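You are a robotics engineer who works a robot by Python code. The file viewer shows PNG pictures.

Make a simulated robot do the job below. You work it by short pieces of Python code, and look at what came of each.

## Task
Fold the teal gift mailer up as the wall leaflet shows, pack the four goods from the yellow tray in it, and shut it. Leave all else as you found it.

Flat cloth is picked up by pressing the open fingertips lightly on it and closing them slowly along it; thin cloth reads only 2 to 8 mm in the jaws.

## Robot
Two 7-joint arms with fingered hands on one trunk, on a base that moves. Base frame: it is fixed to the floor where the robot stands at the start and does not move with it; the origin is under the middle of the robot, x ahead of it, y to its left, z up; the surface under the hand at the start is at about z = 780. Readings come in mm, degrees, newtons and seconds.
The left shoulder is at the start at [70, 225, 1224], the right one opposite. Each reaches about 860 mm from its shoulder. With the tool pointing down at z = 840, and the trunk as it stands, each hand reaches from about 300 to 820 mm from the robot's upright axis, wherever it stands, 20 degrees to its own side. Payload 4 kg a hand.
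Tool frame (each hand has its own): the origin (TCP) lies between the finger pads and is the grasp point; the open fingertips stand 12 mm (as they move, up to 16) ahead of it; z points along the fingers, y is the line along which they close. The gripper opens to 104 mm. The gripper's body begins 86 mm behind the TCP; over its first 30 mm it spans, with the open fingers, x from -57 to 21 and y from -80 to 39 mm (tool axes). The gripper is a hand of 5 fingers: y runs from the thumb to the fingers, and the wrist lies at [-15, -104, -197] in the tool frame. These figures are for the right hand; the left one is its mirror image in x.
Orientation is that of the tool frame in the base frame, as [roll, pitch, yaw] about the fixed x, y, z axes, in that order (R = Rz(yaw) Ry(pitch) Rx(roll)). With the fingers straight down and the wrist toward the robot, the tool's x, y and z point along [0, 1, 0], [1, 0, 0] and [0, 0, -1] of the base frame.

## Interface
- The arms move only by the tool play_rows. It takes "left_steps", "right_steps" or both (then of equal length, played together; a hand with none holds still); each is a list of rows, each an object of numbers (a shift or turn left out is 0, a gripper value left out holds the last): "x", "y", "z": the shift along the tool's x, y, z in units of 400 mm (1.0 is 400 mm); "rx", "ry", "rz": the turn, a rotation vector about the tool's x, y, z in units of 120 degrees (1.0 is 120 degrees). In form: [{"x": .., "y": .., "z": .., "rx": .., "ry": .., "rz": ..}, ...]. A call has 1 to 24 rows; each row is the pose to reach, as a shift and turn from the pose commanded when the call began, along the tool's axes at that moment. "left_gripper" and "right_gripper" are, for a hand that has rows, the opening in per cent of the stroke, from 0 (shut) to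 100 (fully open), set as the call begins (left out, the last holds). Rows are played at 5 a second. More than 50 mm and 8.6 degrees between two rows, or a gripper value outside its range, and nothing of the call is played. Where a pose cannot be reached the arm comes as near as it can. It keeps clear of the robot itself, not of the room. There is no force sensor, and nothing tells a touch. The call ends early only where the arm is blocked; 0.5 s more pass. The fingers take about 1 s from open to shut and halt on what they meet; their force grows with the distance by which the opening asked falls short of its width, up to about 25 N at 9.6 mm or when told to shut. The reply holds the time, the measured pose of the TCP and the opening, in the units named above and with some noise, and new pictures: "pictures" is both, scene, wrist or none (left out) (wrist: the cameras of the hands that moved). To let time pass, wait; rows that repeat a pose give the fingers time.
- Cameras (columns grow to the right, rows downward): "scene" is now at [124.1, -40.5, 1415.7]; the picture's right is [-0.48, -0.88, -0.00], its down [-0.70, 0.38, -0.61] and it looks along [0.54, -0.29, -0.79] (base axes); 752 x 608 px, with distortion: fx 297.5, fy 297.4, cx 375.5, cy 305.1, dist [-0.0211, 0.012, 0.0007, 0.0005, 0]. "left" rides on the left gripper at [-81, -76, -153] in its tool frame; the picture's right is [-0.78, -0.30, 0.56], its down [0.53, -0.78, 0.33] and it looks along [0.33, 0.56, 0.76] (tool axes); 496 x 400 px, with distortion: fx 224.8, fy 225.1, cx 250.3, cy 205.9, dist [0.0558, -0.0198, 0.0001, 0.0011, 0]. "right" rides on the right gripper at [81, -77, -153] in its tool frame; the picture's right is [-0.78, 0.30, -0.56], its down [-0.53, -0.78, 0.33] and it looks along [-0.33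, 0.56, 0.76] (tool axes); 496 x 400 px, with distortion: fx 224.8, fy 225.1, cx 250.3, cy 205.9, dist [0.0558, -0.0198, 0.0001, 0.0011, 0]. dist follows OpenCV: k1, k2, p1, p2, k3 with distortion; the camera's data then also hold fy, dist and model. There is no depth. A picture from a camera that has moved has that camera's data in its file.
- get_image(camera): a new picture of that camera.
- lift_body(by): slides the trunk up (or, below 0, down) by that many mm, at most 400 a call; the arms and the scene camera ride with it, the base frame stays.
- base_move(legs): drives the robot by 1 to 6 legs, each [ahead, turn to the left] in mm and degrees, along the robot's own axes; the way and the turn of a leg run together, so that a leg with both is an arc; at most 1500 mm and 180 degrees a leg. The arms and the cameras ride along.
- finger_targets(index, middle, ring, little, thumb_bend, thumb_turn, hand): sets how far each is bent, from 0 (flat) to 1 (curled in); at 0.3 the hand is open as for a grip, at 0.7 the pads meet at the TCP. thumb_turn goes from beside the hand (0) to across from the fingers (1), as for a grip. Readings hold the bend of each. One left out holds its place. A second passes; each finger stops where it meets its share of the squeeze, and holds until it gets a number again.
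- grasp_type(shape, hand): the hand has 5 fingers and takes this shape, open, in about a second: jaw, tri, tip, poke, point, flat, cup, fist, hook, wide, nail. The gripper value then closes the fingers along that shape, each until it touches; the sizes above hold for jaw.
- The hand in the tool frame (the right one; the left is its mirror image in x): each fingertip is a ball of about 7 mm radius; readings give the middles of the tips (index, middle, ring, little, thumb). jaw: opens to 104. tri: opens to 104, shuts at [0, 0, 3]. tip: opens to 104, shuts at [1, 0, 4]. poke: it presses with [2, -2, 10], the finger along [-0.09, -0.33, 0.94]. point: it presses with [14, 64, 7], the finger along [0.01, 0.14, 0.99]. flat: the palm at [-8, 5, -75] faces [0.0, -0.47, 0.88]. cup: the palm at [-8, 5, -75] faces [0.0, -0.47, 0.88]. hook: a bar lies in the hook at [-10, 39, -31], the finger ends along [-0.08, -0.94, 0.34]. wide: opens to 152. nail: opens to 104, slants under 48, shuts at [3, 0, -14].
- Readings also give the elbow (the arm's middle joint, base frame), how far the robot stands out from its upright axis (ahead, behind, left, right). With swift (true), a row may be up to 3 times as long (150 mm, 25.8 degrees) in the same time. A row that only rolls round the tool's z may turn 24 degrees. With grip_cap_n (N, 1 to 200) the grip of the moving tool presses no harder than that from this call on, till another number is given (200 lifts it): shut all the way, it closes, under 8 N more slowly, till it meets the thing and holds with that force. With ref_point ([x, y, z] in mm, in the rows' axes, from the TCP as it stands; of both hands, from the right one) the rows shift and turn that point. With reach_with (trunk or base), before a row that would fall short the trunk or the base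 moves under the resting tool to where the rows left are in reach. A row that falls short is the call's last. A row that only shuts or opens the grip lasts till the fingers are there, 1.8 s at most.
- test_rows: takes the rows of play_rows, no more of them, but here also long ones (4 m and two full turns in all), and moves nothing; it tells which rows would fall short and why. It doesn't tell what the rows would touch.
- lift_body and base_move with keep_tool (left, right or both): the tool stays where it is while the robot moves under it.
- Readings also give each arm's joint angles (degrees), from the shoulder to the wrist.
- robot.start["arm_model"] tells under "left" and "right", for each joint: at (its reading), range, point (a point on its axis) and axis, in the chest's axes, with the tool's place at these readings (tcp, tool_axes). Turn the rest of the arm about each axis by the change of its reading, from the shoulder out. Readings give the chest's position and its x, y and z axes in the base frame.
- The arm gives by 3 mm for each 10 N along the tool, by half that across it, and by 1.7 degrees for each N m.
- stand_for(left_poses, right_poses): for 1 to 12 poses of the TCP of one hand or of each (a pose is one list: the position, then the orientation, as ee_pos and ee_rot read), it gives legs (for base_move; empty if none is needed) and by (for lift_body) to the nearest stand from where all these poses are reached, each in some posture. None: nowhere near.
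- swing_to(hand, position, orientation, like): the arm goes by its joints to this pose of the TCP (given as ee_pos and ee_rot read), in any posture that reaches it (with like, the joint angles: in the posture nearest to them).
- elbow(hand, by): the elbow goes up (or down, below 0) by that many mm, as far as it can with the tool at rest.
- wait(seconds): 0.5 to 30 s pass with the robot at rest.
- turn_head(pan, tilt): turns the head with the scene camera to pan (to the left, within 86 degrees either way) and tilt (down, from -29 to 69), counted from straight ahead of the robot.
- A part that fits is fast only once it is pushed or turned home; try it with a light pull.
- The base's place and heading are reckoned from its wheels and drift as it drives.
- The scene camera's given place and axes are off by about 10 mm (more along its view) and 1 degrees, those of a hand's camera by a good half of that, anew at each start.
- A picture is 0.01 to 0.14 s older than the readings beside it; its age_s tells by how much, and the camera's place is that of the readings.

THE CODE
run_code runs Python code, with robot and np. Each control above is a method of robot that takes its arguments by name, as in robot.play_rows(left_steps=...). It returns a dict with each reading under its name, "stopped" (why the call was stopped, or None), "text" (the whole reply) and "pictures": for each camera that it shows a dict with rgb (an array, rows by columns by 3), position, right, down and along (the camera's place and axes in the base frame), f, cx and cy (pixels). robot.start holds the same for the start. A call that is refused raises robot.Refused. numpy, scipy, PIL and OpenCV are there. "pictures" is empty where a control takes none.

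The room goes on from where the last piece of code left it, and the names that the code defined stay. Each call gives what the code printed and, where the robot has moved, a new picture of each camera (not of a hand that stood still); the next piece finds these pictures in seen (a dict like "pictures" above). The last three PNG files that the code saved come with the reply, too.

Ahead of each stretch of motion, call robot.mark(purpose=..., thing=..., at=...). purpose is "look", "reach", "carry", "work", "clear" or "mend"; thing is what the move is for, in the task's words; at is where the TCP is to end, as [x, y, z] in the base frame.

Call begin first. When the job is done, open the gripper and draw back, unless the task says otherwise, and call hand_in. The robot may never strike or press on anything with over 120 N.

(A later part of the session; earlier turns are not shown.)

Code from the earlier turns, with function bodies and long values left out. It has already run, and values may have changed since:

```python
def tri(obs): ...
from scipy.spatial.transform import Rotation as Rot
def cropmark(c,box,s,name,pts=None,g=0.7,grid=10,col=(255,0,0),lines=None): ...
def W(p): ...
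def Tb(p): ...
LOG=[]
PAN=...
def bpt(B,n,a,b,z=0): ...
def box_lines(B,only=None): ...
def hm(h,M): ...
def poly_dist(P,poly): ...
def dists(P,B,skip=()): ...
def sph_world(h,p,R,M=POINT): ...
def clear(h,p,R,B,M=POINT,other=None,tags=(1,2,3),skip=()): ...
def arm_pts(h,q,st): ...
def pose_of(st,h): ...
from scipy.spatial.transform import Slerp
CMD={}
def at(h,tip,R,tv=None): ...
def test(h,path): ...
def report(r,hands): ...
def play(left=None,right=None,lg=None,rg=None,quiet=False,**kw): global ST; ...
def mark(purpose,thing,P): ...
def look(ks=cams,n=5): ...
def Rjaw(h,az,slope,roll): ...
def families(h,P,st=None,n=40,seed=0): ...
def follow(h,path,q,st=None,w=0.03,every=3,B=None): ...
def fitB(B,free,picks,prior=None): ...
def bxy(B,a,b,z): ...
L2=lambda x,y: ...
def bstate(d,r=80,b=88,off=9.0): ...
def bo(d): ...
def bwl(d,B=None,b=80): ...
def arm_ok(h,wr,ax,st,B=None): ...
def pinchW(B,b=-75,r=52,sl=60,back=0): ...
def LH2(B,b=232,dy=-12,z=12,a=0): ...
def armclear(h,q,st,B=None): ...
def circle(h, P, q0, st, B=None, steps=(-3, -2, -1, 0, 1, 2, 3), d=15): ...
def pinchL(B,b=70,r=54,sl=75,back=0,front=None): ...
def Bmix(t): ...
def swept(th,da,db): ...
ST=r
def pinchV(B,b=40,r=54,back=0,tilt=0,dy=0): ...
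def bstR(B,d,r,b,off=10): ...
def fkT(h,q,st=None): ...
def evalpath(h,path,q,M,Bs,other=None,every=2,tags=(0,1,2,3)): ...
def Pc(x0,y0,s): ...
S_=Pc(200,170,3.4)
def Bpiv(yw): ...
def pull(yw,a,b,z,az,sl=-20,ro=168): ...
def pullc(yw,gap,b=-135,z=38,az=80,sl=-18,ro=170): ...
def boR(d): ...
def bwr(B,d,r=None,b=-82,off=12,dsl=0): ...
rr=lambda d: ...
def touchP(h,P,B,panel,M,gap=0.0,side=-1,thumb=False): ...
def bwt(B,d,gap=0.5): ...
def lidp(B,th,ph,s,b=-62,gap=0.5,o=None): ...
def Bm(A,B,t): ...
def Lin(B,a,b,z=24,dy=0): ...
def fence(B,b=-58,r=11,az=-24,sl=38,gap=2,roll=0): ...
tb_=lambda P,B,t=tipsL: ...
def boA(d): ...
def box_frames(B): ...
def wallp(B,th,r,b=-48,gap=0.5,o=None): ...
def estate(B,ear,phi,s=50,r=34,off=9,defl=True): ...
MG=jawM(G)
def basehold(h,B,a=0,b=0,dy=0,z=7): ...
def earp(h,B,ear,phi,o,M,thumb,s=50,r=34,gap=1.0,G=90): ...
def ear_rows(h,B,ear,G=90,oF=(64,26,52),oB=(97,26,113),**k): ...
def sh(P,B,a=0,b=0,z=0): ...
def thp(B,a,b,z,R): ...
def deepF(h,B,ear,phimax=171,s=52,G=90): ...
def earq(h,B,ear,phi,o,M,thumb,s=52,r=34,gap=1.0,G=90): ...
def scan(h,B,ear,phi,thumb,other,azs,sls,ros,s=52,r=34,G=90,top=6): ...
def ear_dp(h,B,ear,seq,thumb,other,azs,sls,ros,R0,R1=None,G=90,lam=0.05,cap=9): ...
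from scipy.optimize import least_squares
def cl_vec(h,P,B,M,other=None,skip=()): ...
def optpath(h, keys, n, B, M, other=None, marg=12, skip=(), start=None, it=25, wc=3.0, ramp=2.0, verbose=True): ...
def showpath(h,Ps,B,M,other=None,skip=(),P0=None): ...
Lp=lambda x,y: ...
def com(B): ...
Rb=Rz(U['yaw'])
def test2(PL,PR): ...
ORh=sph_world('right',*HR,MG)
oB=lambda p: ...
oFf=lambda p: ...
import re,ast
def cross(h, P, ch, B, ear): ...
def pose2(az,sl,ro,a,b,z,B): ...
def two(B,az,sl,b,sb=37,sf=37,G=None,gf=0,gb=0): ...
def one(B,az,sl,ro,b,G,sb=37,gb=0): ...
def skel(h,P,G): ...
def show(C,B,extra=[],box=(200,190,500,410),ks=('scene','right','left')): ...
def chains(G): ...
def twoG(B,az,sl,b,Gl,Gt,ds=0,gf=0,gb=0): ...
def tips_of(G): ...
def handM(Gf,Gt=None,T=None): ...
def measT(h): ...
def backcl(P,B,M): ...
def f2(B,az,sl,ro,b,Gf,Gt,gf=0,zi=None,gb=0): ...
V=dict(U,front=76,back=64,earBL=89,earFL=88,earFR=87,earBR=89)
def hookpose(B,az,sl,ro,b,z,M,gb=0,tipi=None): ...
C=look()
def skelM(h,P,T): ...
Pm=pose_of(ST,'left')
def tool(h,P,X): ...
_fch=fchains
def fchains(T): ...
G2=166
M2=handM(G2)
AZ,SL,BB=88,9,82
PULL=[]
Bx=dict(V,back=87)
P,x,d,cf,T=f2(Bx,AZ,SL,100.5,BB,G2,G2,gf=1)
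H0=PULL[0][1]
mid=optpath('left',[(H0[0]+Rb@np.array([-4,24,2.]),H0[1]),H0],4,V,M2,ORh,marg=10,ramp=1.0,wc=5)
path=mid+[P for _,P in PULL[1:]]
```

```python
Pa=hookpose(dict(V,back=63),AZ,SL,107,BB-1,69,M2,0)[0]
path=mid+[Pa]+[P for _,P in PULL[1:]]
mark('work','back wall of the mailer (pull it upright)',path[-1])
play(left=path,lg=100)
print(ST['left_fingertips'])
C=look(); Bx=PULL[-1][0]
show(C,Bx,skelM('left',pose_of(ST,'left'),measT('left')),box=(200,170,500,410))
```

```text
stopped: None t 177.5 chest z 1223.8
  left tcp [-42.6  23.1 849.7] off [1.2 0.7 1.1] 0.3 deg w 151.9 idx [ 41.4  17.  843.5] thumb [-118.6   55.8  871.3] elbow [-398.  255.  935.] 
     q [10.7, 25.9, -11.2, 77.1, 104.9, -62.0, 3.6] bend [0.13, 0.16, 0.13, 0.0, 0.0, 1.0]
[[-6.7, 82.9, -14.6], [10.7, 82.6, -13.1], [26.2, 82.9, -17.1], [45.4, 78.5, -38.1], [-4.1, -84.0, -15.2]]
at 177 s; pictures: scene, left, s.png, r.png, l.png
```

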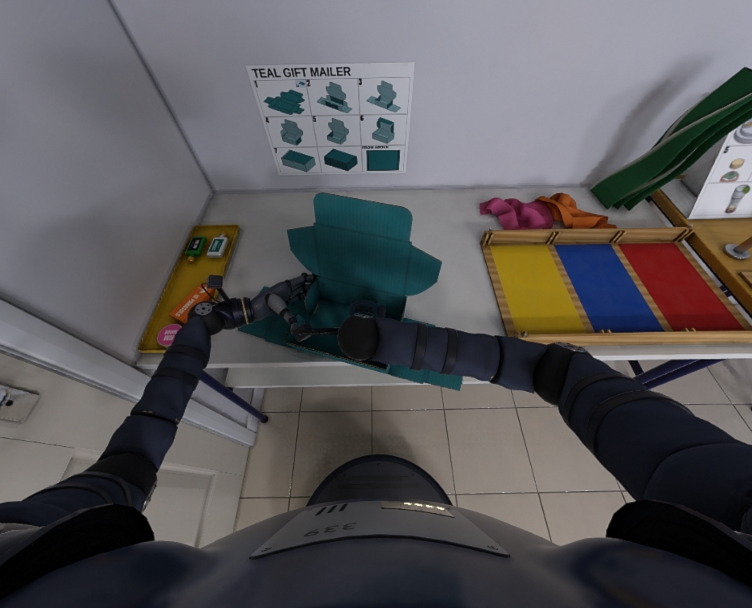

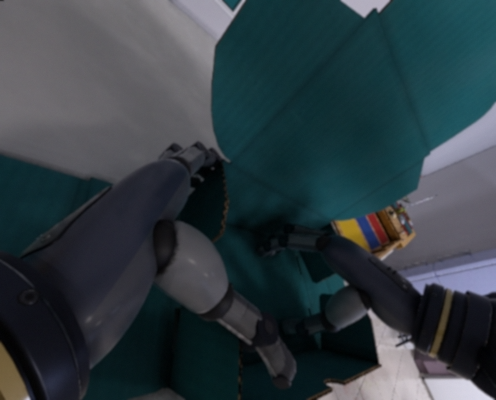

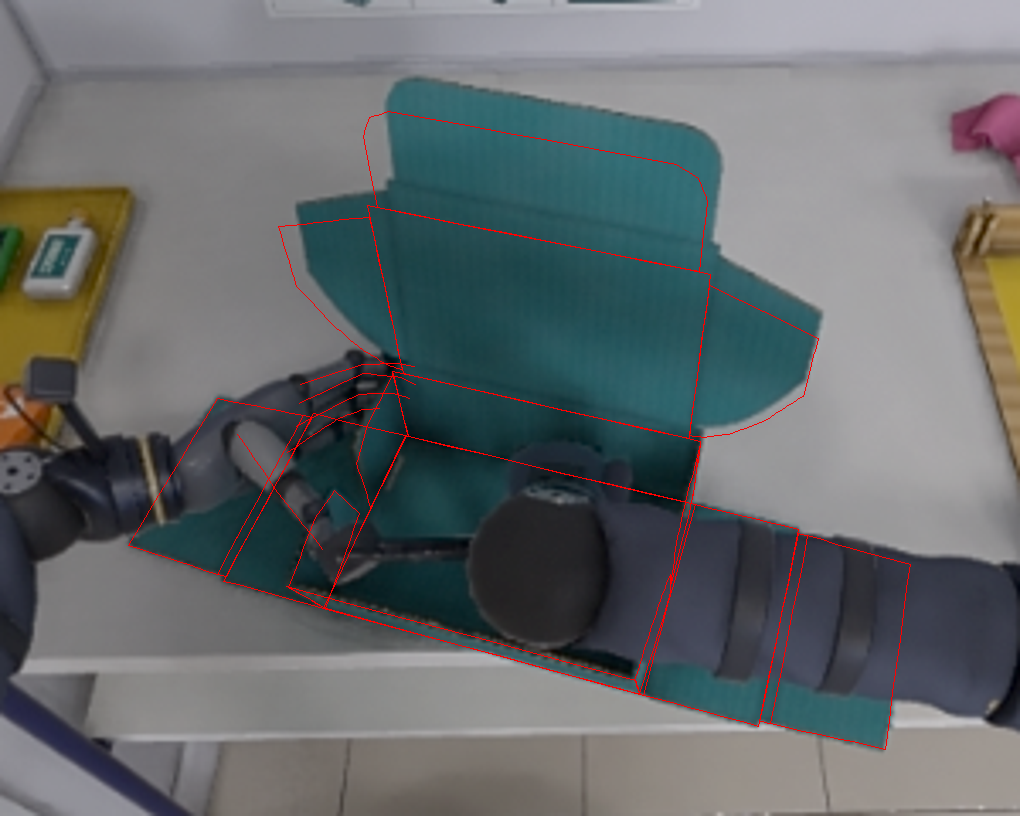

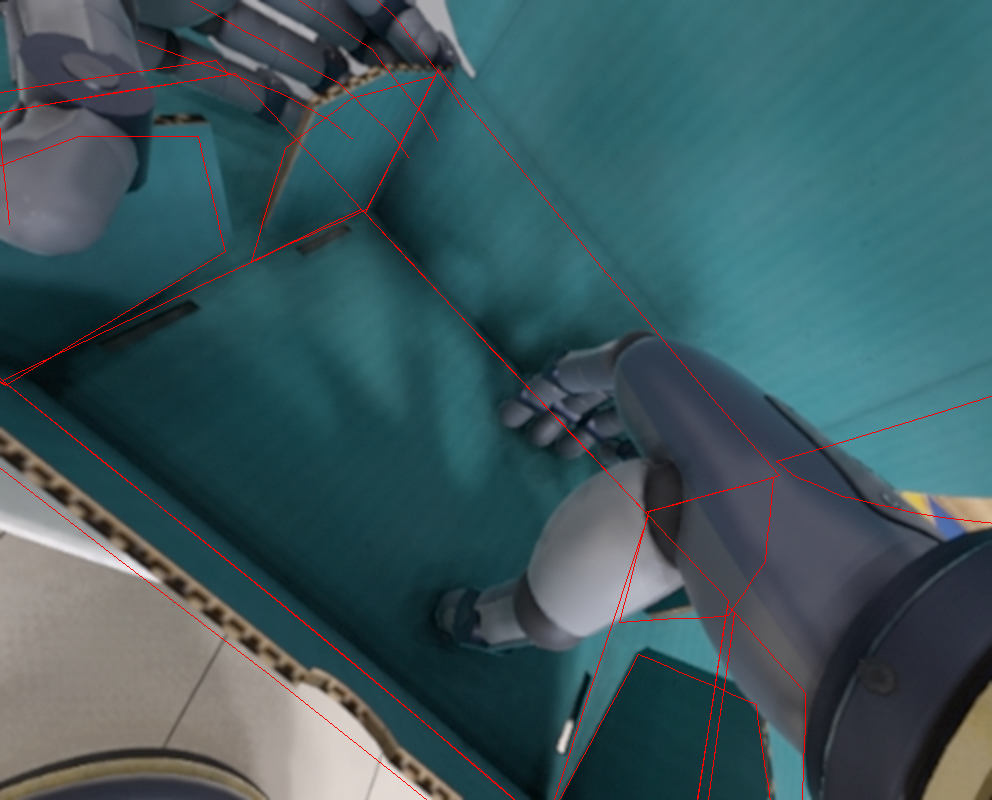

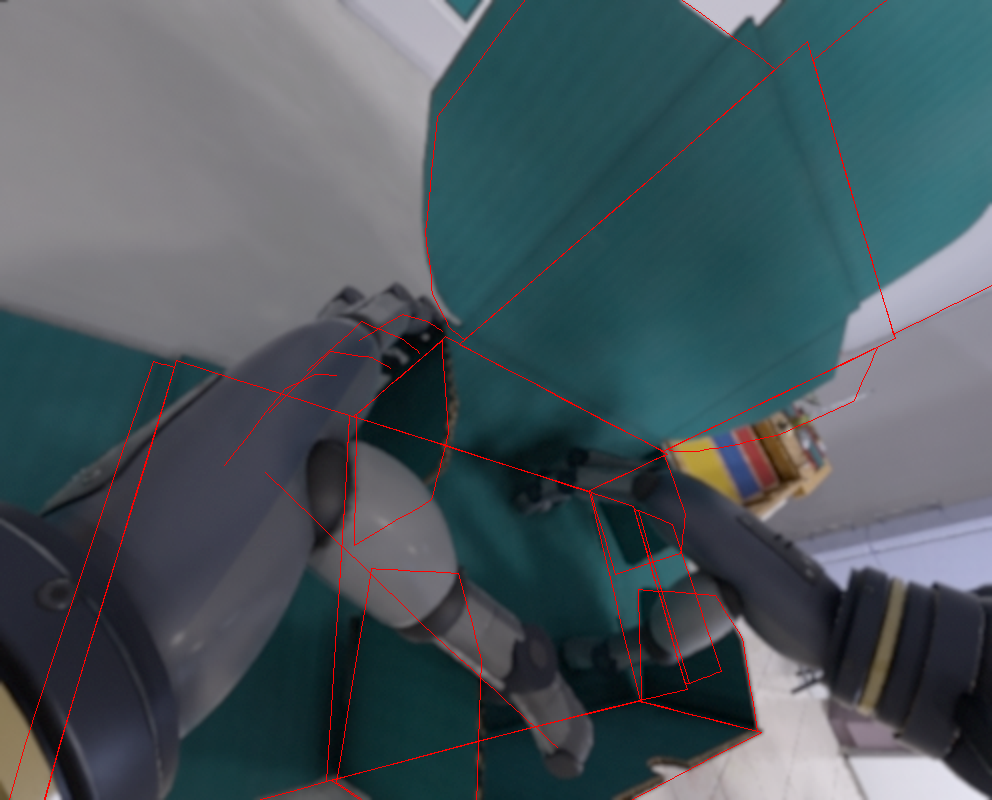

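```python
picks=[(C['right'],'earBL',(77,180),Lp(266,231)),(C['right'],'earFR',(-77,-180),Lp(646,650)),(C['right'],'earBR',(77,-180),Lp(647,613)),(C['right'],'earFL',(-77,180),Lp(233,246)),
       (C['scene'],'front',(-149,111),S_(288,588)),(C['scene'],'front',(-149,-111),S_(636,680)),(C['scene'],'lid',(296.5,102.5),S_(389,180)),(C['scene'],'lid',(296.5,-102.5),S_(720,244)),(C['left'],'lid',(296.5,102.5),Lp(752,17)),(C['left'],'front',(-149,-111),Lp(760,733))]
Bn=fitB(Bx,['earBL','earFL','front','back','earBR','earFR'],picks)
Pm=pose_of(ST,'left'); ch=fchains(measT('left')); ch[4][:,0]=[0,1.9,3.2,4.1]
print(np.round(cross('left',Pm,ch[4],Bn,'earFL'),1), backcl(Pm,Bn,handM(0,T=measT('left'))))
print(Rb.T@(Pm[0]-bxy(V,0,0,0)))
cropmark(C['left'],(170,230,330,400),5.0,'l.png',lines=box_lines(Bn)+[W(hm('left',ch[4][:,:3])@Pm[1].T+Pm[0])],grid=0)
cropmark(C['right'],(120,0,280,120),6.0,'r.png',grid=0)
```

```text
{'a': -78.8, 'b': -52.6, 'yaw': -17.1, 'back': 78.9, 'front': 74.1, 'earFR': 87.3, 'earFL': 90.8, 'earBR': 87.7, 'lid': -1.0, 'earBL': 88.9} res [7.2 3.7 5.9 4.2 0.8 1.  1.1 1.1 4.5 1.7]
[ 4.5 41.   0.2 18.2] (np.float64(-5.462047257963888), 'earBL', 12)
[12.33 83.01 71.4 ]
at 177 s; pictures: l.png, r.png
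```

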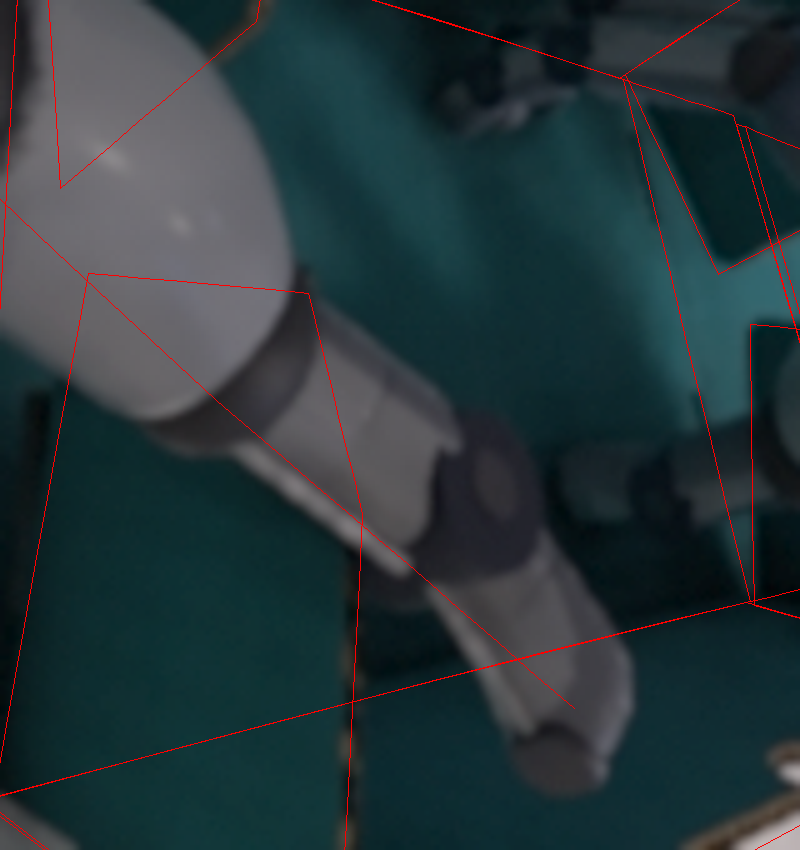

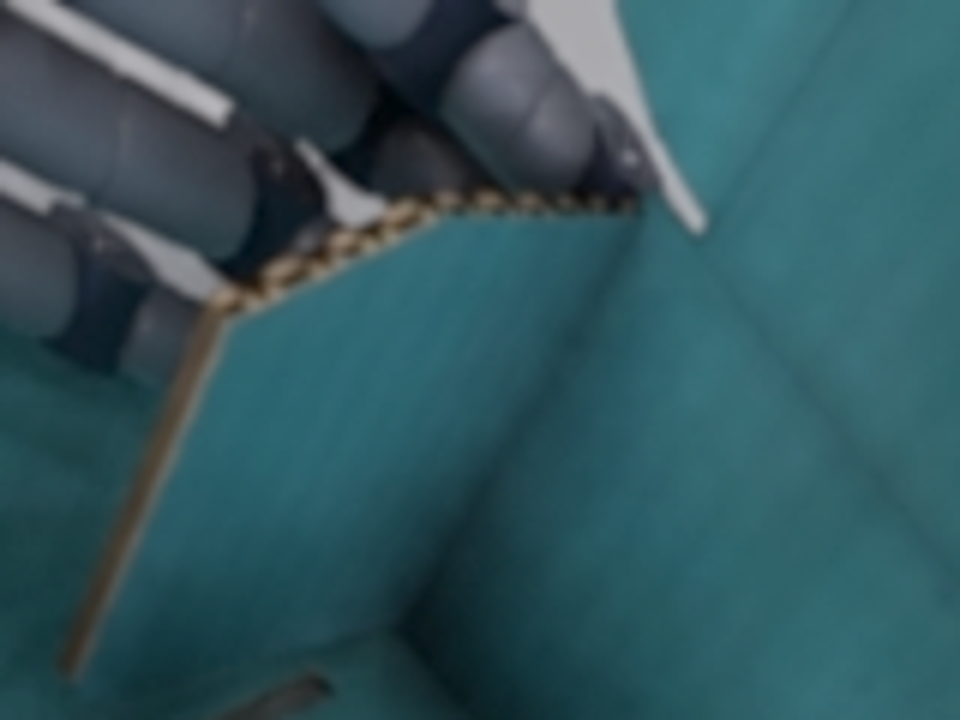

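```python
def thumbpose(B,s,gf,ro,az=AZ,sl=SL,b=BB):
    ch=fchains(tips_of(166))[4]
    def f(x):
        c=cross('left',pose2(az,sl,ro,x[0],b,x[1],B),ch,B,'earFL'); return [c[0]-gf,c[1]-s]
    x=least_squares(f,[15,70]).x; return pose2(az,sl,ro,x[0],b,x[1],B),x
rows_=[]
P=pose2(AZ,SL,102.5,7,BB,73,V); rows_.append(P)
for fr,s_,gf,ro in ((74.5,31.5,2,100.5),(79,31,0,100),(84,30.5,-1,99.5),(88,30,-1.5,99),(90,29.5,-2.5,99)):
    Bx=dict(V,front=fr); P,x=thumbpose(Bx,s_,gf,ro); rows_.append(P)
    bk=[k for k in np.arange(60,95,0.5) if backcl(P,dict(Bx,back=k),M2)[0]>-5.5]
    print(fr,x.round(1),'back',bk[0] if bk else None,clear('left',*P,Bx,M2,other=ORh,tags=(0,1,2,3),skip=('back','earBL','earFL','dustL','lid'))[:2])
```

```text
74.5 [ 4.1 70.3] back 88.5 [(12.1, 'outL', 0), (13.5, 'front', 0)]
79 [11.  67.8] back 81.5 [(10.4, 'outL', 0), (11.5, 'front', 0)]
84 [18.1 65.7] back 75.0 [(9.5, 'outL', 1), (10.2, 'front', 0)]
88 [23.4 64.1] back 70.5 [(8.9, 'outL', 1), (9.2, 'table', 0)]
90 [25.7 62.1] back 68.0 [(7.2, 'outL', 1), (7.3, 'table', 0)]
at 177 s; pictures: none, as the robot has not moved
```

```python
mark('work','front wall of the mailer (draw it upright by its ear)',rows_[-1])
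play(left=rows_)
print(ST['left_fingertips'])
C=look(); Bx=dict(V,front=90,back=68)
show(C,Bx,skelM('left',pose_of(ST,'left'),measT('left')),box=(200,170,500,410))
```

```text
stopped: None t 179.1 chest z 1223.7
  left tcp [-28.7  17.8 844. ] off [ 1.4 -0.4  3.6] 0.8 deg w 151.6 idx [ 55.4  11.2 838. ] thumb [-104.6   51.6  859.8] elbow [-383.  246.  934.] 
     q [13.8, 24.1, -11.8, 72.2, 105.0, -63.2, 0.8] bend [0.14, 0.16, 0.13, 0.0, 0.0, 1.0]
[[-5.7, 83.2, -14.4], [10.7, 82.6, -13.1], [27.5, 84.9, -17.2], [45.4, 78.5, -38.1], [0.5, -83.2, -15.2]]
at 179 s; pictures: scene, left, s.png, r.png, l.png
```

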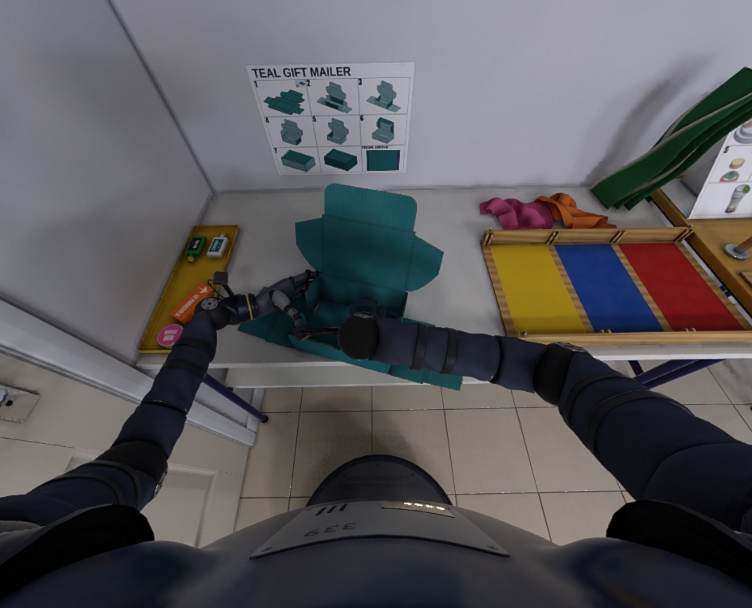

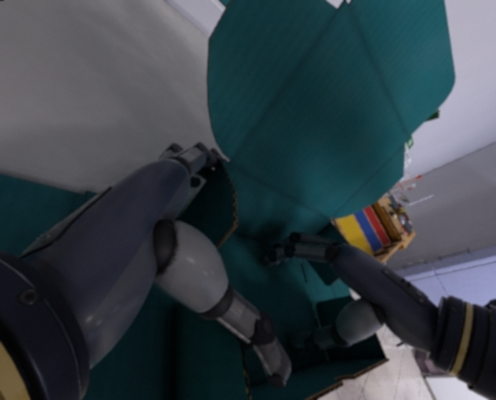

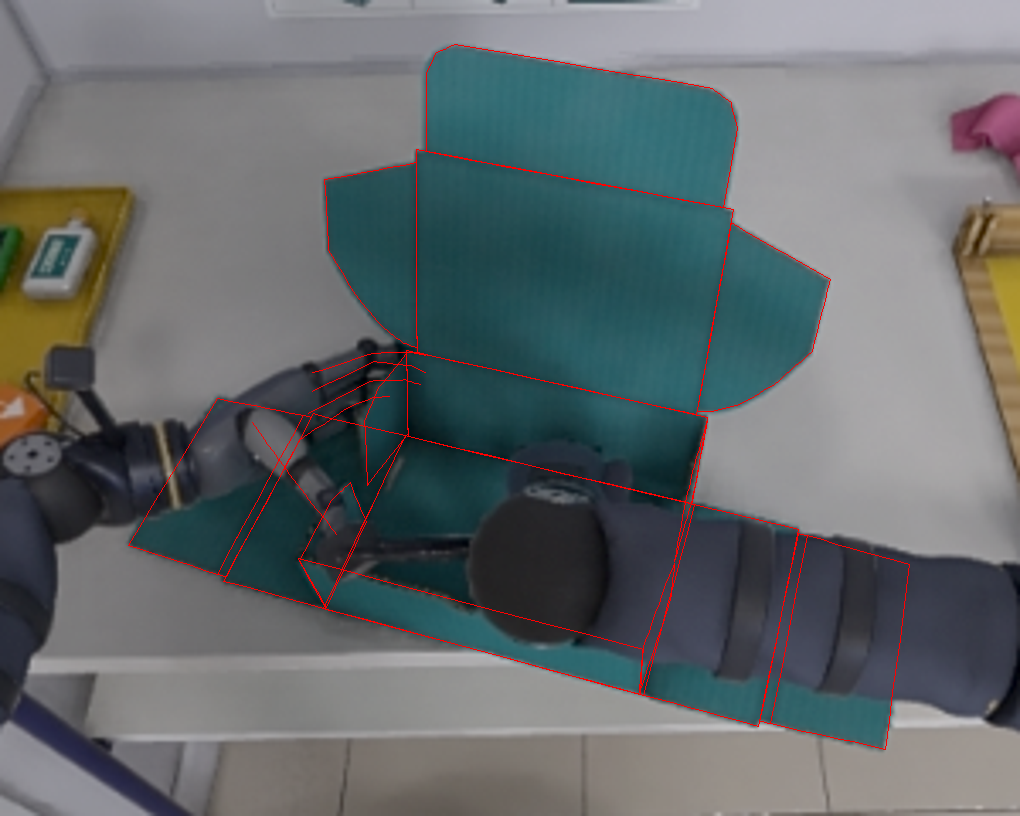

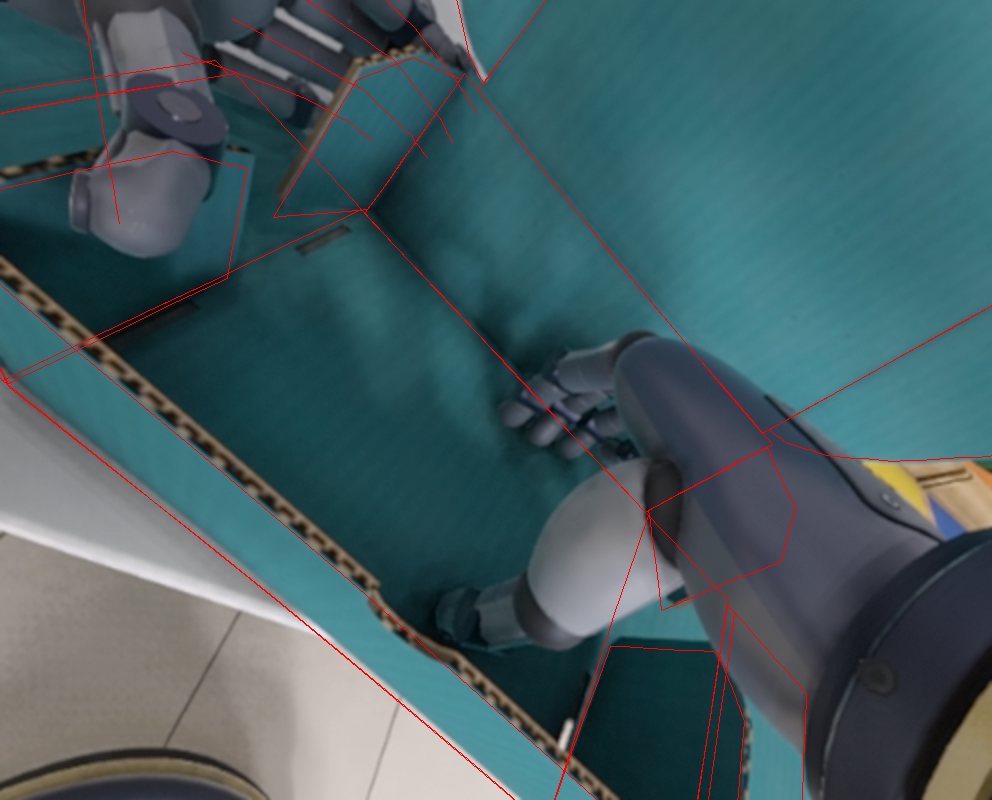

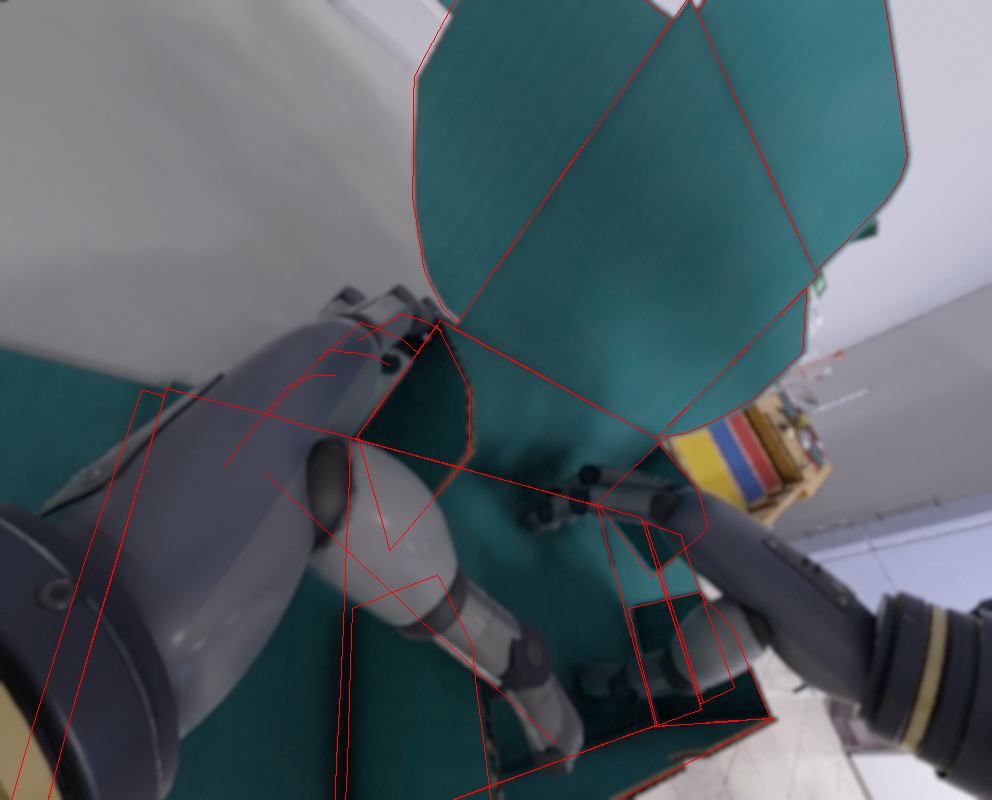

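```python
def fingers(h,**k):
    global ST
    r=robot.finger_targets(hand=h,**k); ST=r; LOG.append(r['text']); report(r,[h]); print(r[h+'_fingertips']); return r
mark('work','back wall of the mailer (hold it upright)',CMD['left'])
fingers('left',index=0.32,middle=0.32,ring=0.32)
C=look(); Bx=dict(V,front=90,back=88)
show(C,Bx,skelM('left',pose_of(ST,'left'),measT('left')),box=(200,170,500,410))
```

```text
stopped: None t 180.2 chest z 1223.8
  left tcp [-28.3  19.5 844.7] off [1.8 1.3 4.3] 1.0 deg w 140.5 idx [ 45.2   5.4 840.7] thumb [-102.2   50.   858.2] elbow [-386.  246.  933.] 
     q [13.7, 24.3, -11.8, 72.7, 104.7, -62.7, 1.4] bend [0.18, 0.28, 0.28, 0.0, 0.0, 1.0]
[[-8.1, 74.4, -4.7], [11.0, 62.8, 0.8], [28.1, 63.1, -2.3], [45.4, 78.5, -38.1], [2.1, -80.1, -12.3]]
at 180 s; pictures: scene, left, s.png, r.png, l.png
```

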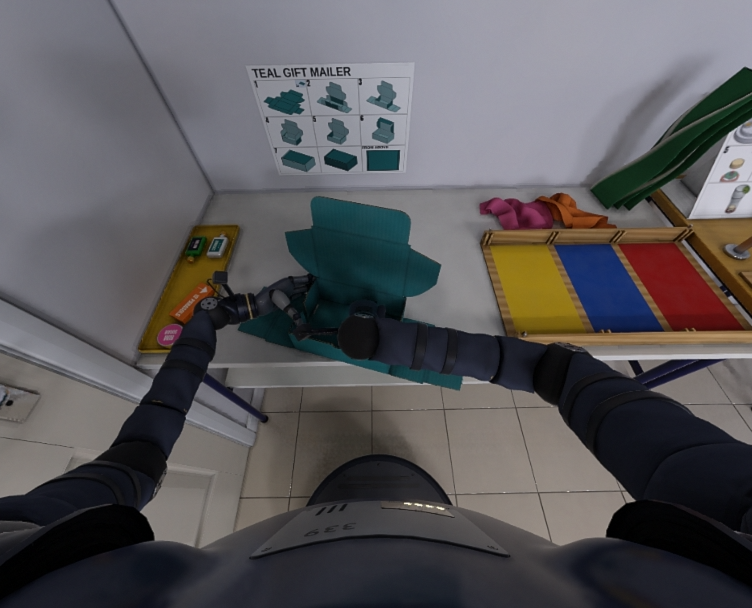

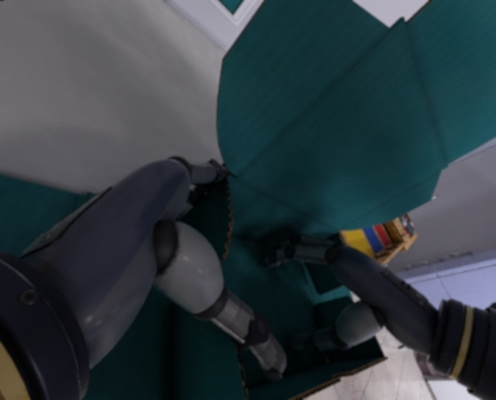

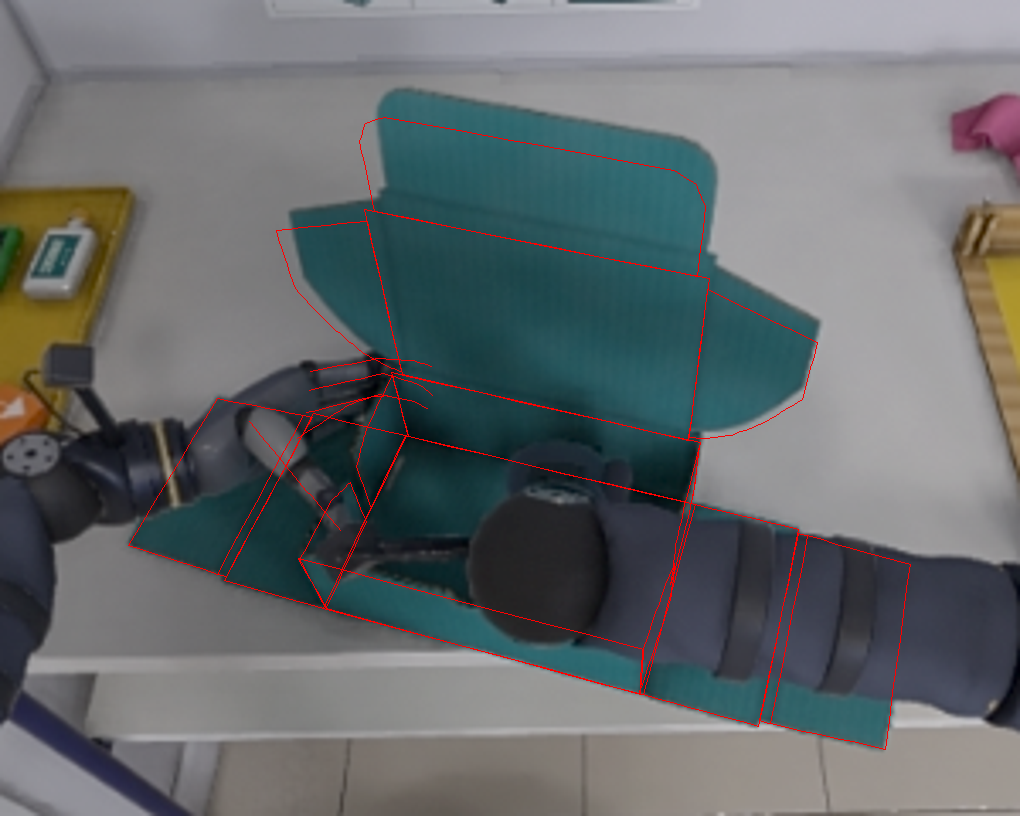

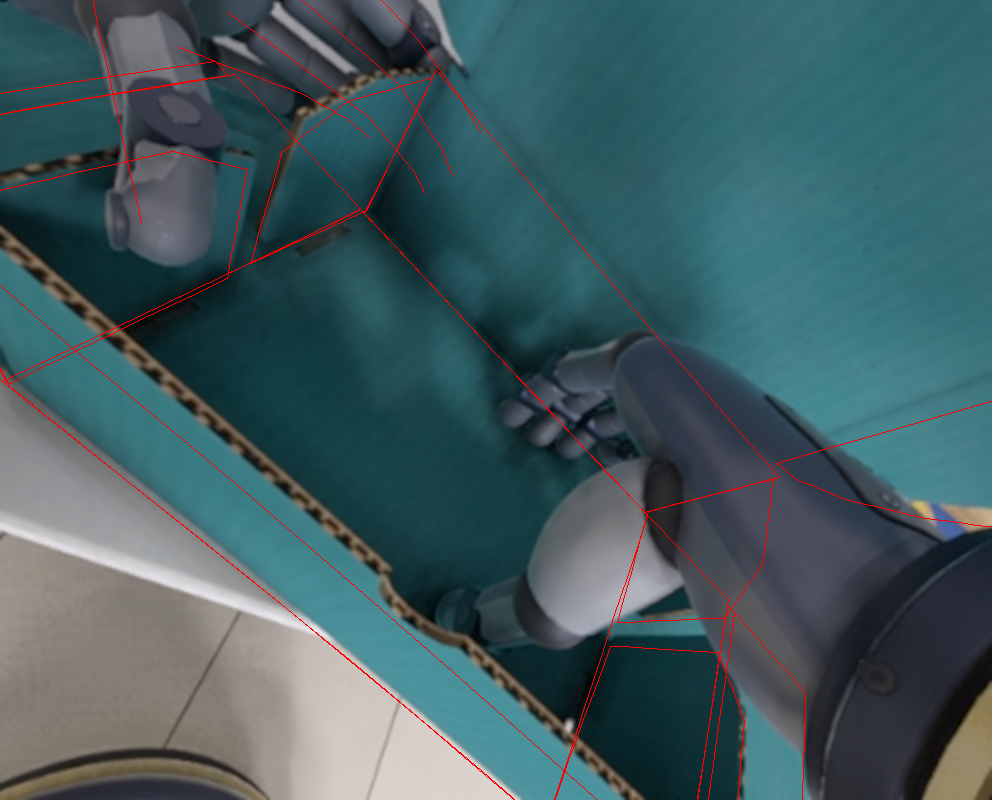

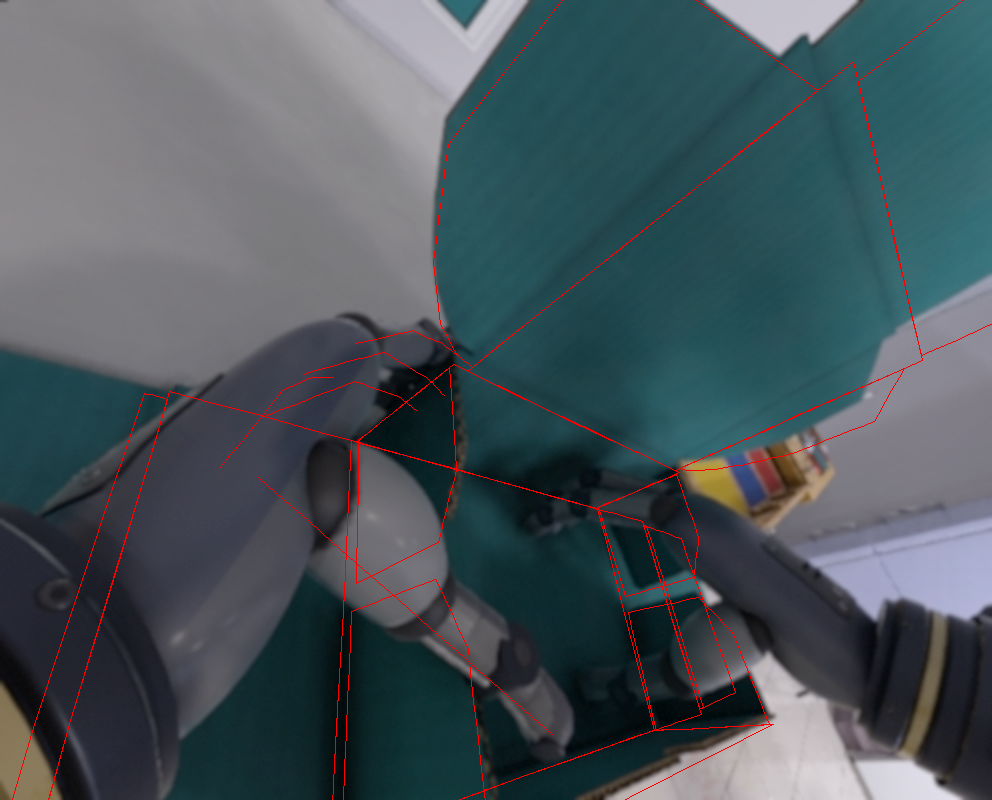

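```python
r=robot.test_rows(left_steps=[{'x':0}]); print(r['text'][:900])
picks=[(C['right'],'earBL',(77,180),Lp(258,243)),(C['right'],'earFR',(-77,-180),Lp(607,636)),(C['right'],'earBR',(77,-180),Lp(638,617)),(C['right'],'earFL',(-131,180),Lp(254,157)),
       (C['scene'],'front',(-149,111),S_(301,555)),(C['scene'],'front',(-149,-111),S_(643,645)),(C['scene'],'lid',(296.5,102.5),S_(380,190)),(C['scene'],'lid',(296.5,-102.5),S_(716,255)),(C['left'],'lid',(296.5,102.5),Lp(806,36)),(C['left'],'front',(-149,-111),Lp(771,717))]
Bn=fitB(Bx,['earBL','earFL','front','back','earBR','earFR'],picks)
```

```text
every row is in reach
left fingertips at the last pose, as now bent (base frame): [[592.0, -291.0, 837.0], [577.0, -285.0, 820.0], [578.0, -278.0, 804.0], [612.0, -255.0, 789.0], [472.0, -193.0, 853.0]]
{'a': -78.8, 'b': -52.6, 'yaw': -17.1, 'back': 82.3, 'front': 91.6, 'earFR': 90.1, 'earFL': 88.1, 'earBR': 87.4, 'lid': -1.0, 'earBL': 88.8} res [4.3 3.3 4.5 7.  0.4 0.6 0.7 0.5 2.4 1.6]
at 180 s; pictures: scene
```

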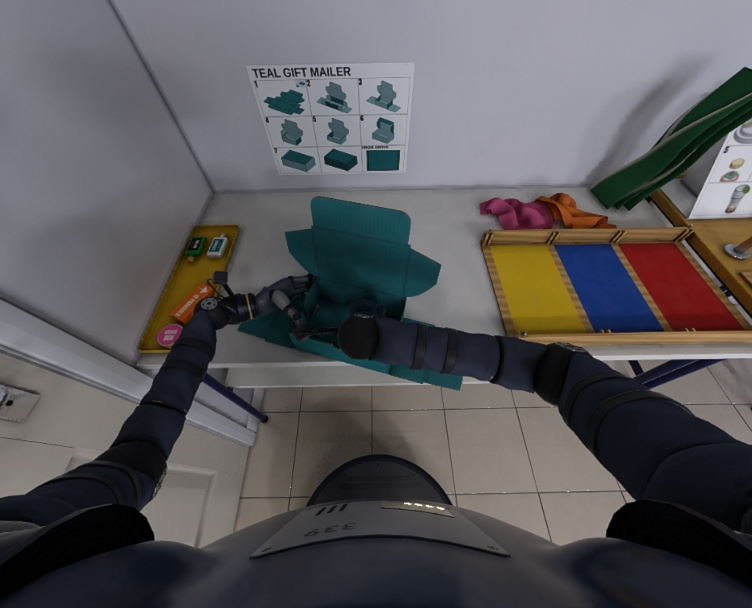

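```python
V.update(front=91.5,back=82.3,earFR=89,earBR=87.5,earFL=89,earBL=89)
def tips_now(h):
    r=robot.test_rows(**{h+'_steps':[{'x':0}]}); X=np.array(ast.literal_eval(r['text'].split('(base frame): ')[1].split('\n')[0])); P=CMD[h]
    return (np.array([Tb(x) for x in X])-P[0])@P[1]
print(tips_now('left').round())
cropmark(C['scene'],(400,310,490,400),10,'s.png',lines=box_lines(V,('outR','rimR','inR')),grid=0)
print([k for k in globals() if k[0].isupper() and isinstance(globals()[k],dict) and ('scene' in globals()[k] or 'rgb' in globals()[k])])
```

```text
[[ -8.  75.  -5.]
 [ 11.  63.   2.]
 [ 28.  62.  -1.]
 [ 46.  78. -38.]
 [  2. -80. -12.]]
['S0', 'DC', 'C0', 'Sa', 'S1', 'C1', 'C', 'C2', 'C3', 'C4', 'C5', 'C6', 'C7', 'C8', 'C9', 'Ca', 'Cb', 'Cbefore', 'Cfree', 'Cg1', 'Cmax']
at 180 s; pictures: scene, s.png
```

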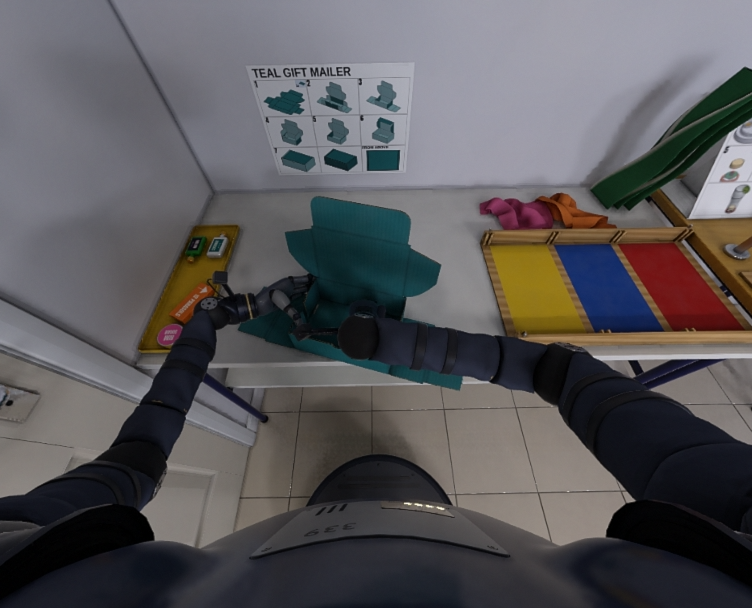

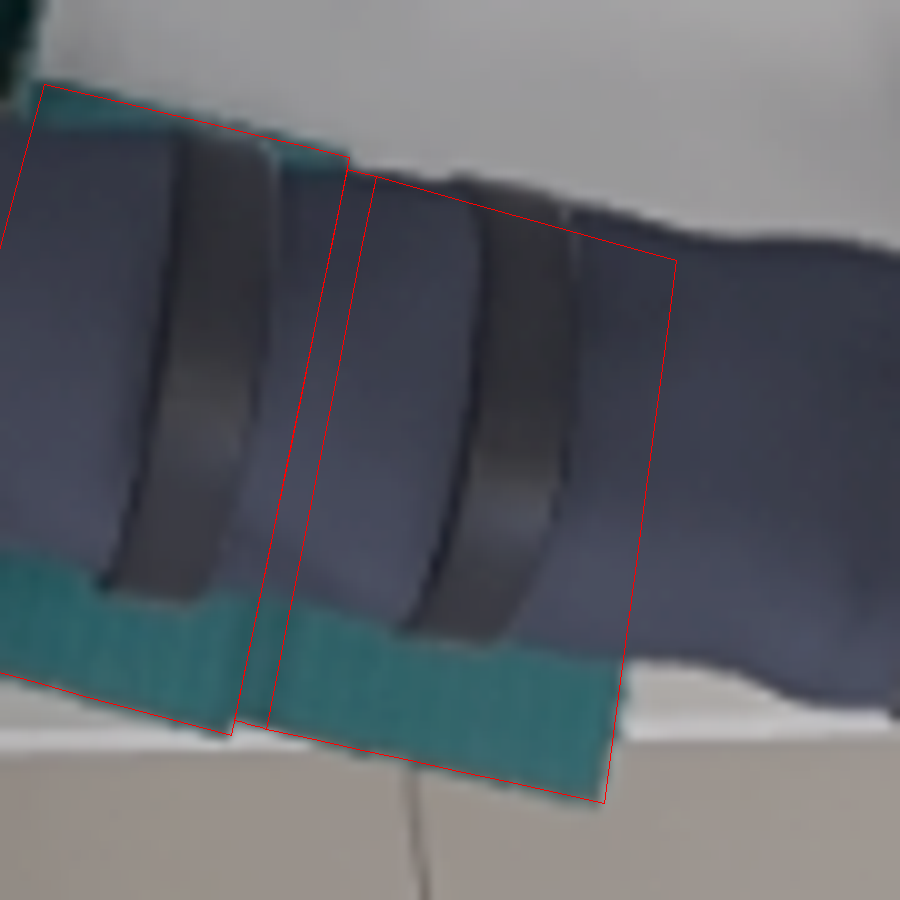

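```python
def sidestate(B,S,th,psi=None):
    T=th+20 if th<38 else 0.48*th+40
    rim,inn=(max(0.44*T-20,0),max(0.38*T-20,0)) if psi is None else (psi/2,psi/2)
    return dict(B,**{'out'+S:th,'rim'+S:rim,'in'+S:inn})
def sideR(h,B,az,sl,ro): return Rjaw(h,B['yaw']+(az if h=='right' else -az),sl,ro)
def part(M,thumb): return ((M[:,1]<-5) if thumb else (M[:,1]>0))&(M[:,4]<=1)
def settle(h,P,B,pn,M,thumb,gap):
    R,t=box_frames(B)[pn]; m=part(M,thumb); p=P[0]-R[:,2]*25
    for _ in range(40):
        S=sph_world(h,p,P[1],M)[m]; d=(poly_dist((S[:,:3]-t)@R,PAN[pn][3])-S[:,3]-1.5).min()
        if abs(d-gap)<0.05: break
        p=p+R[:,2]*(d-gap)*0.9
    return (p,P[1])
def liftp(h,B,S,th,o,G,fa=-42,d=52,gap=1.0):
    Bx=sidestate(B,S,th); sg=1 if S=='L' else -1
    P=at(h,bpt(Bx,'in'+S,fa,sg*(196+d),-9),sideR(h,B,*o),np.array([0,-G/2,3.]))
    return Bx,settle(h,P,Bx,'in'+S,handM(G),True,gap)
def wallthumb(h,B,S,zt,o,G,fa=-42,gap=1.5,th=90):
    Bx=sidestate(B,S,th,0); sg=1 if S=='L' else -1
    P=at(h,bpt(Bx,'out'+S,fa,sg*(113+zt),-9),sideR(h,B,*o),np.array([0,-G/2,3.]))
    return settle(h,P,Bx,'out'+S,handM(G),True,gap)
def psi_of(h,B,S,P,M,th=90):
    m=part(M,False); Sp=sph_world(h,*P,M)[m]
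    for psi in np.arange(200,-1,-1.):
        Bx=sidestate(B,S,th,psi); R,t=box_frames(Bx)['in'+S]; q=(Sp[:,:3]-t)@R; dd=poly_dist(q,PAN['in'+S][3])-Sp[:,3]-1.5
        if dd.min()<0.3: return psi,round(abs(q[dd.argmin(),1])-196),int(M[m][dd.argmin(),2])
    return 0,None,None
G3=62; M3=handM(G3); OLh=sph_world('left',*pose_of(ST,'left'),handM(0,T=measT('left')))
LIFT=[liftp('right',V,'R',th,(88,sl,0),G3,gap=g) for th,sl,g in ((0,22,7),(8,22,0.5),(20,22,1),(32,22,1),(44,21,1),(56,20,1),(68,18,1),(79,15,1),(88,12,2))]
for Bx,P in LIFT: print(Bx['outR'],round(Bx['rimR']+Bx['inR']),P[0].round(),clear('right',*P,Bx,M3,other=OLh,tags=(0,1,2,3),skip=('inR',))[:2],'fingers-inR',round((dists(sph_world('right',*P,M3)[M3[:,1]>0][:,:3],Bx)['inR']).min()-8))
ROLL=[]
for zt,sl,g in ((74,10,2.5),(64,17,2.5),(62,28,2),(62,40,2),(62,52,2),(61,63,2),(58,73,2),(52,81,2.5),(45,87,3.5)):
    P=wallthumb('right',V,'R',zt,(90,sl,0),G3,gap=g); ps=psi_of('right',V,'R',P,M3); Bx=sidestate(V,'R',90,ps[0]); ROLL.append((Bx,P))
    print(zt,sl,P[0].round(),ps,clear('right',*P,Bx,M3,other=OLh,tags=(0,1,2,3),skip=('inR','outR'))[:2])
for f_ in families('right',LIFT[0][1]): print(f_.round(),arm_pts('right',f_,ST)[1].round(),armclear('right',f_,ST))
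```

```text
0 0 [-189. -269.  791.] [(30.9, 'table', 2), (39.4, 'rimR', 0)] fingers-inR 29
8 0 [-189. -269.  817.] [(32.7, 'table', 0), (42.7, 'rackF', 2)] fingers-inR 39
20 0 [-188. -265.  845.] [(44.6, 'rackF', 2), (45.4, 'rimR', 0)] fingers-inR 41
32 3 [-184. -254.  874.] [(45.4, 'rimR', 0), (49.2, 'rackF', 2)] fingers-inR 39
44 10 [-178. -234.  903.] [(45.4, 'rimR', 0), (52.3, 'outR', 0)] fingers-inR 34
56 15 [-171. -210.  924.] [(45.3, 'rimR', 0), (52.3, 'outR', 0)] fingers-inR 30
68 20 [-162. -182.  938.] [(45.2, 'rimR', 0), (52.2, 'outR', 0)] fingers-inR 29
79 24 [-154. -155.  944.] [(43.5, 'rimR', 0), (50.2, 'outR', 0)] fingers-inR 32
88 27 [-148. -134.  945.] [(38.6, 'rimR', 1), (44.9, 'outR', 1)] fingers-inR 37
74 10 [-155. -157.  884.] (np.float64(10.0), 50, 4) [(4.1, 'rimR', 0), (6.6, 'earFR', 0)]
64 17 [-154. -154.  874.] (np.float64(22.0), 39, 4) [(6.0, 'earFR', 0), (8.6, 'rimR', 0)]
62 28 [-152. -148.  870.] (np.float64(41.0), 35, 4) [(5.5, 'earFR', 0), (9.7, 'rimR', 0)]
62 40 [-150. -142.  867.] (np.float64(59.0), 35, 4) [(5.5, 'earFR', 0), (9.6, 'rimR', 0)]
62 52 [-149. -138.  863.] (np.float64(77.0), 36, 4) [(5.5, 'earFR', 0), (9.6, 'rimR', 0)]
61 63 [-148. -134.  857.] (np.float64(94.0), 38, 4) [(5.5, 'earFR', 0), (10.3, 'rimR', 0)]
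58 73 [-147. -132.  849.] (np.float64(111.0), 40, 4) [(5.5, 'earFR', 0), (11.7, 'rimR', 0)]
52 81 [-147. -131.  839.] (np.float64(126.0), 45, 4) [(6.0, 'earFR', 0), (14.1, 'rimR', 0)]
45 87 [-147. -132.  829.] (np.float64(138.0), 51, 4) [(7.0, 'earFR', 0), (12.6, 'front', 1)]
[  5.  47. -52.  74.  -2.  71.  34.] [-451. -565.  988.] [(46, 'table'), (59, 'rack0')]
[ -9.  27. -11.  74. -39.  79.  57.] [-513. -483.  929.] [(46, 'table'), (59, 'rack0')]
[  -9.   12.   11.   74.  120.  -92. -112.] [-517. -407.  903.] [(30, 'torso'), (46, 'table')]
[ -7.   4.  22.  75. -71. 100.  71.] [-504. -363.  895.] [(11, 'torso'), (46, 'table')]
[  30.   52.  -94.   74. -153.  -75. -165.] [-376. -583. 1033.] [(46, 'table'), (59, 'rack0')]
at 180 s; pictures: none, as the robot has not moved
```

```python
LIFT=[liftp('right',V,'R',th,(88,sl,0),G3,gap=g) for th,sl,g in ((0,24,7),(8,24,0.5),(20,23,1),(32,21,1),(44,18,1),(56,15,1),(68,11,1),(79,7,1),(88,4,2))]
L0=LIFT[0][1]; Rup=(CMD['right'][0]+[0,0,26],CMD['right'][1])
keys=[(Rup[0]+[0,-5,75],Rup[1]),(L0[0]+Rb@np.array([0,30,110.]),Slerp([0,1],Rot.from_matrix([Rup[1],L0[1]]))(0.7).as_matrix()),(L0[0]+Rb@np.array([0,-45,10.]),L0[1]),L0]
app=optpath('right',keys,14,V,handM(76),OLh,marg=18,start=Rup,ramp=1.0,wc=4)
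print([clear('right',*P,V,MG,other=OLh,tags=(0,1,2,3))[0][:2] for P in app[:5]],[clear('right',*P,V,M3,other=OLh,tags=(0,1,2,3))[0][:2] for P in app[5:]])
path=[Rup]+app+[P for _,P in LIFT[1:]]
follow('right',path+[P for _,P in ROLL],np.array(ST['right_joint angles']),w=0.01)
print(test('right',path))
```

```text
0 [-92. -91. 834.] d 27 5.5 [(18.0, 'front', 1), (22.1, 'lid', 1)]
   1 [ -96. -106.  857.] d 28 5.9 [(23.3, 'front', 0), (26.2, 'lid', 1)]
   2 [-103. -124.  876.] d 27 6.2 [(17.7, 'earFR', 0), (30.3, 'lid', 1)]
   3 [-112. -146.  887.] d 26 6.5 [(17.6, 'earFR', 0), (32.6, 'earBR', 0)]
   4 [-122. -170.  888.] d 26 6.8 [(32.0, 'earFR', 0), (33.7, 'earBR', 0)]
   5 [-134. -195.  882.] d 29 7.0 [(39.1, 'earBR', 0), (40.6, 'dustR', 1)]
   6 [-146. -221.  872.] d 31 7.1 [(51.5, 'earBR', 0), (52.6, 'dustR', 1)]
   7 [-159. -248.  860.] d 32 7.1 [(48.4, 'inR', 0), (58.1, 'table', 0)]
   8 [-171. -273.  846.] d 31 7.2 [(32.0, 'inR', 0), (50.0, 'table', 0)]
   9 [-181. -293.  831.] d 28 7.2 [(17.8, 'inR', 0), (45.2, 'table', 0)]
   10 [-189. -305.  814.] d 22 7.3 [(17.4, 'inR', 0), (43.9, 'table', 0)]
   11 [-192. -303.  798.] d 16 7.3 [(17.6, 'inR', 0), (41.0, 'rackF', 2)]
   12 [-191. -288.  789.] d 17 7.1 [(17.4, 'inR', 0), (36.5, 'table', 0)]
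   13 [-189. -268.  790.] d 20 6.6 [(12.0, 'inR', 1), (31.9, 'table', 2)]
[(11.4, 'front'), (15.2, 'front'), (14.1, 'earFR'), (16.2, 'earFR'), (32.8, 'dustR')] [(40.7, 'earBR'), (53.2, 'earBR'), (53.1, 'inR'), (37.2, 'inR'), (21.4, 'inR'), (15.2, 'inR'), (11.3, 'inR'), (10.1, 'inR'), (8.5, 'inR')]
   0 [ 42.  12. -80. 102.   5. -92.  82.] err 0.0 elbow [-261. -390.  985.] (60, 'torso')
   3 [ 43.  31. -79. 123.   3. -79.  78.] err 0.0 elbow [-282. -490. 1012.] (94, 'torso')
   6 [ 33.  57. -78. 132. -15. -44.  83.] err 0.0 elbow [-374. -602. 1062.] (126, 'torso')
   9 [  11.   71.  -66.  117. -118.  -22.  171.] err 4.6 elbow [-454. -641. 1101.] (130, 'rackF')
   12 [  65.   52. -146.   90. -118.  -76.  171.] err 39.3 elbow [-301. -590. 1118.] (81, 'table')
   15 [  64.   44. -146.   83. -122.  -86.  171.] err 40.1 elbow [-273. -560. 1102.] (42, 'table')
   18 [  74.   48. -146.   98. -122.  -82.  171.] err 29.6 elbow [-271. -577. 1146.] (47, 'rackF')
   21 [  71.   39. -139.   98. -116.  -84.  171.] err 1.5 elbow [-239. -534. 1122.] (45, 'rackF')
   24 [  70.   32. -145.   90. -112.  -82.  171.] err 5.9 elbow [-223. -505. 1110.] (26, 'table')
   27 [  85.   40. -141.  111.  -97.  -34.  164.] err 0.0 elbow [-225. -539. 1188.] (102, 'rackF')
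   30 [ 100.   22. -146.  115.  -35.  -16.  124.] err 5.6 elbow [-177. -454. 1263.] (107, 'torso')
   31 [ 102.   17. -146.  113.  -21.  -15.  117.] err 28.4 elbow [-168. -423. 1276.] (99, 'torso')
every row is in reach
at 180 s; pictures: scene
```

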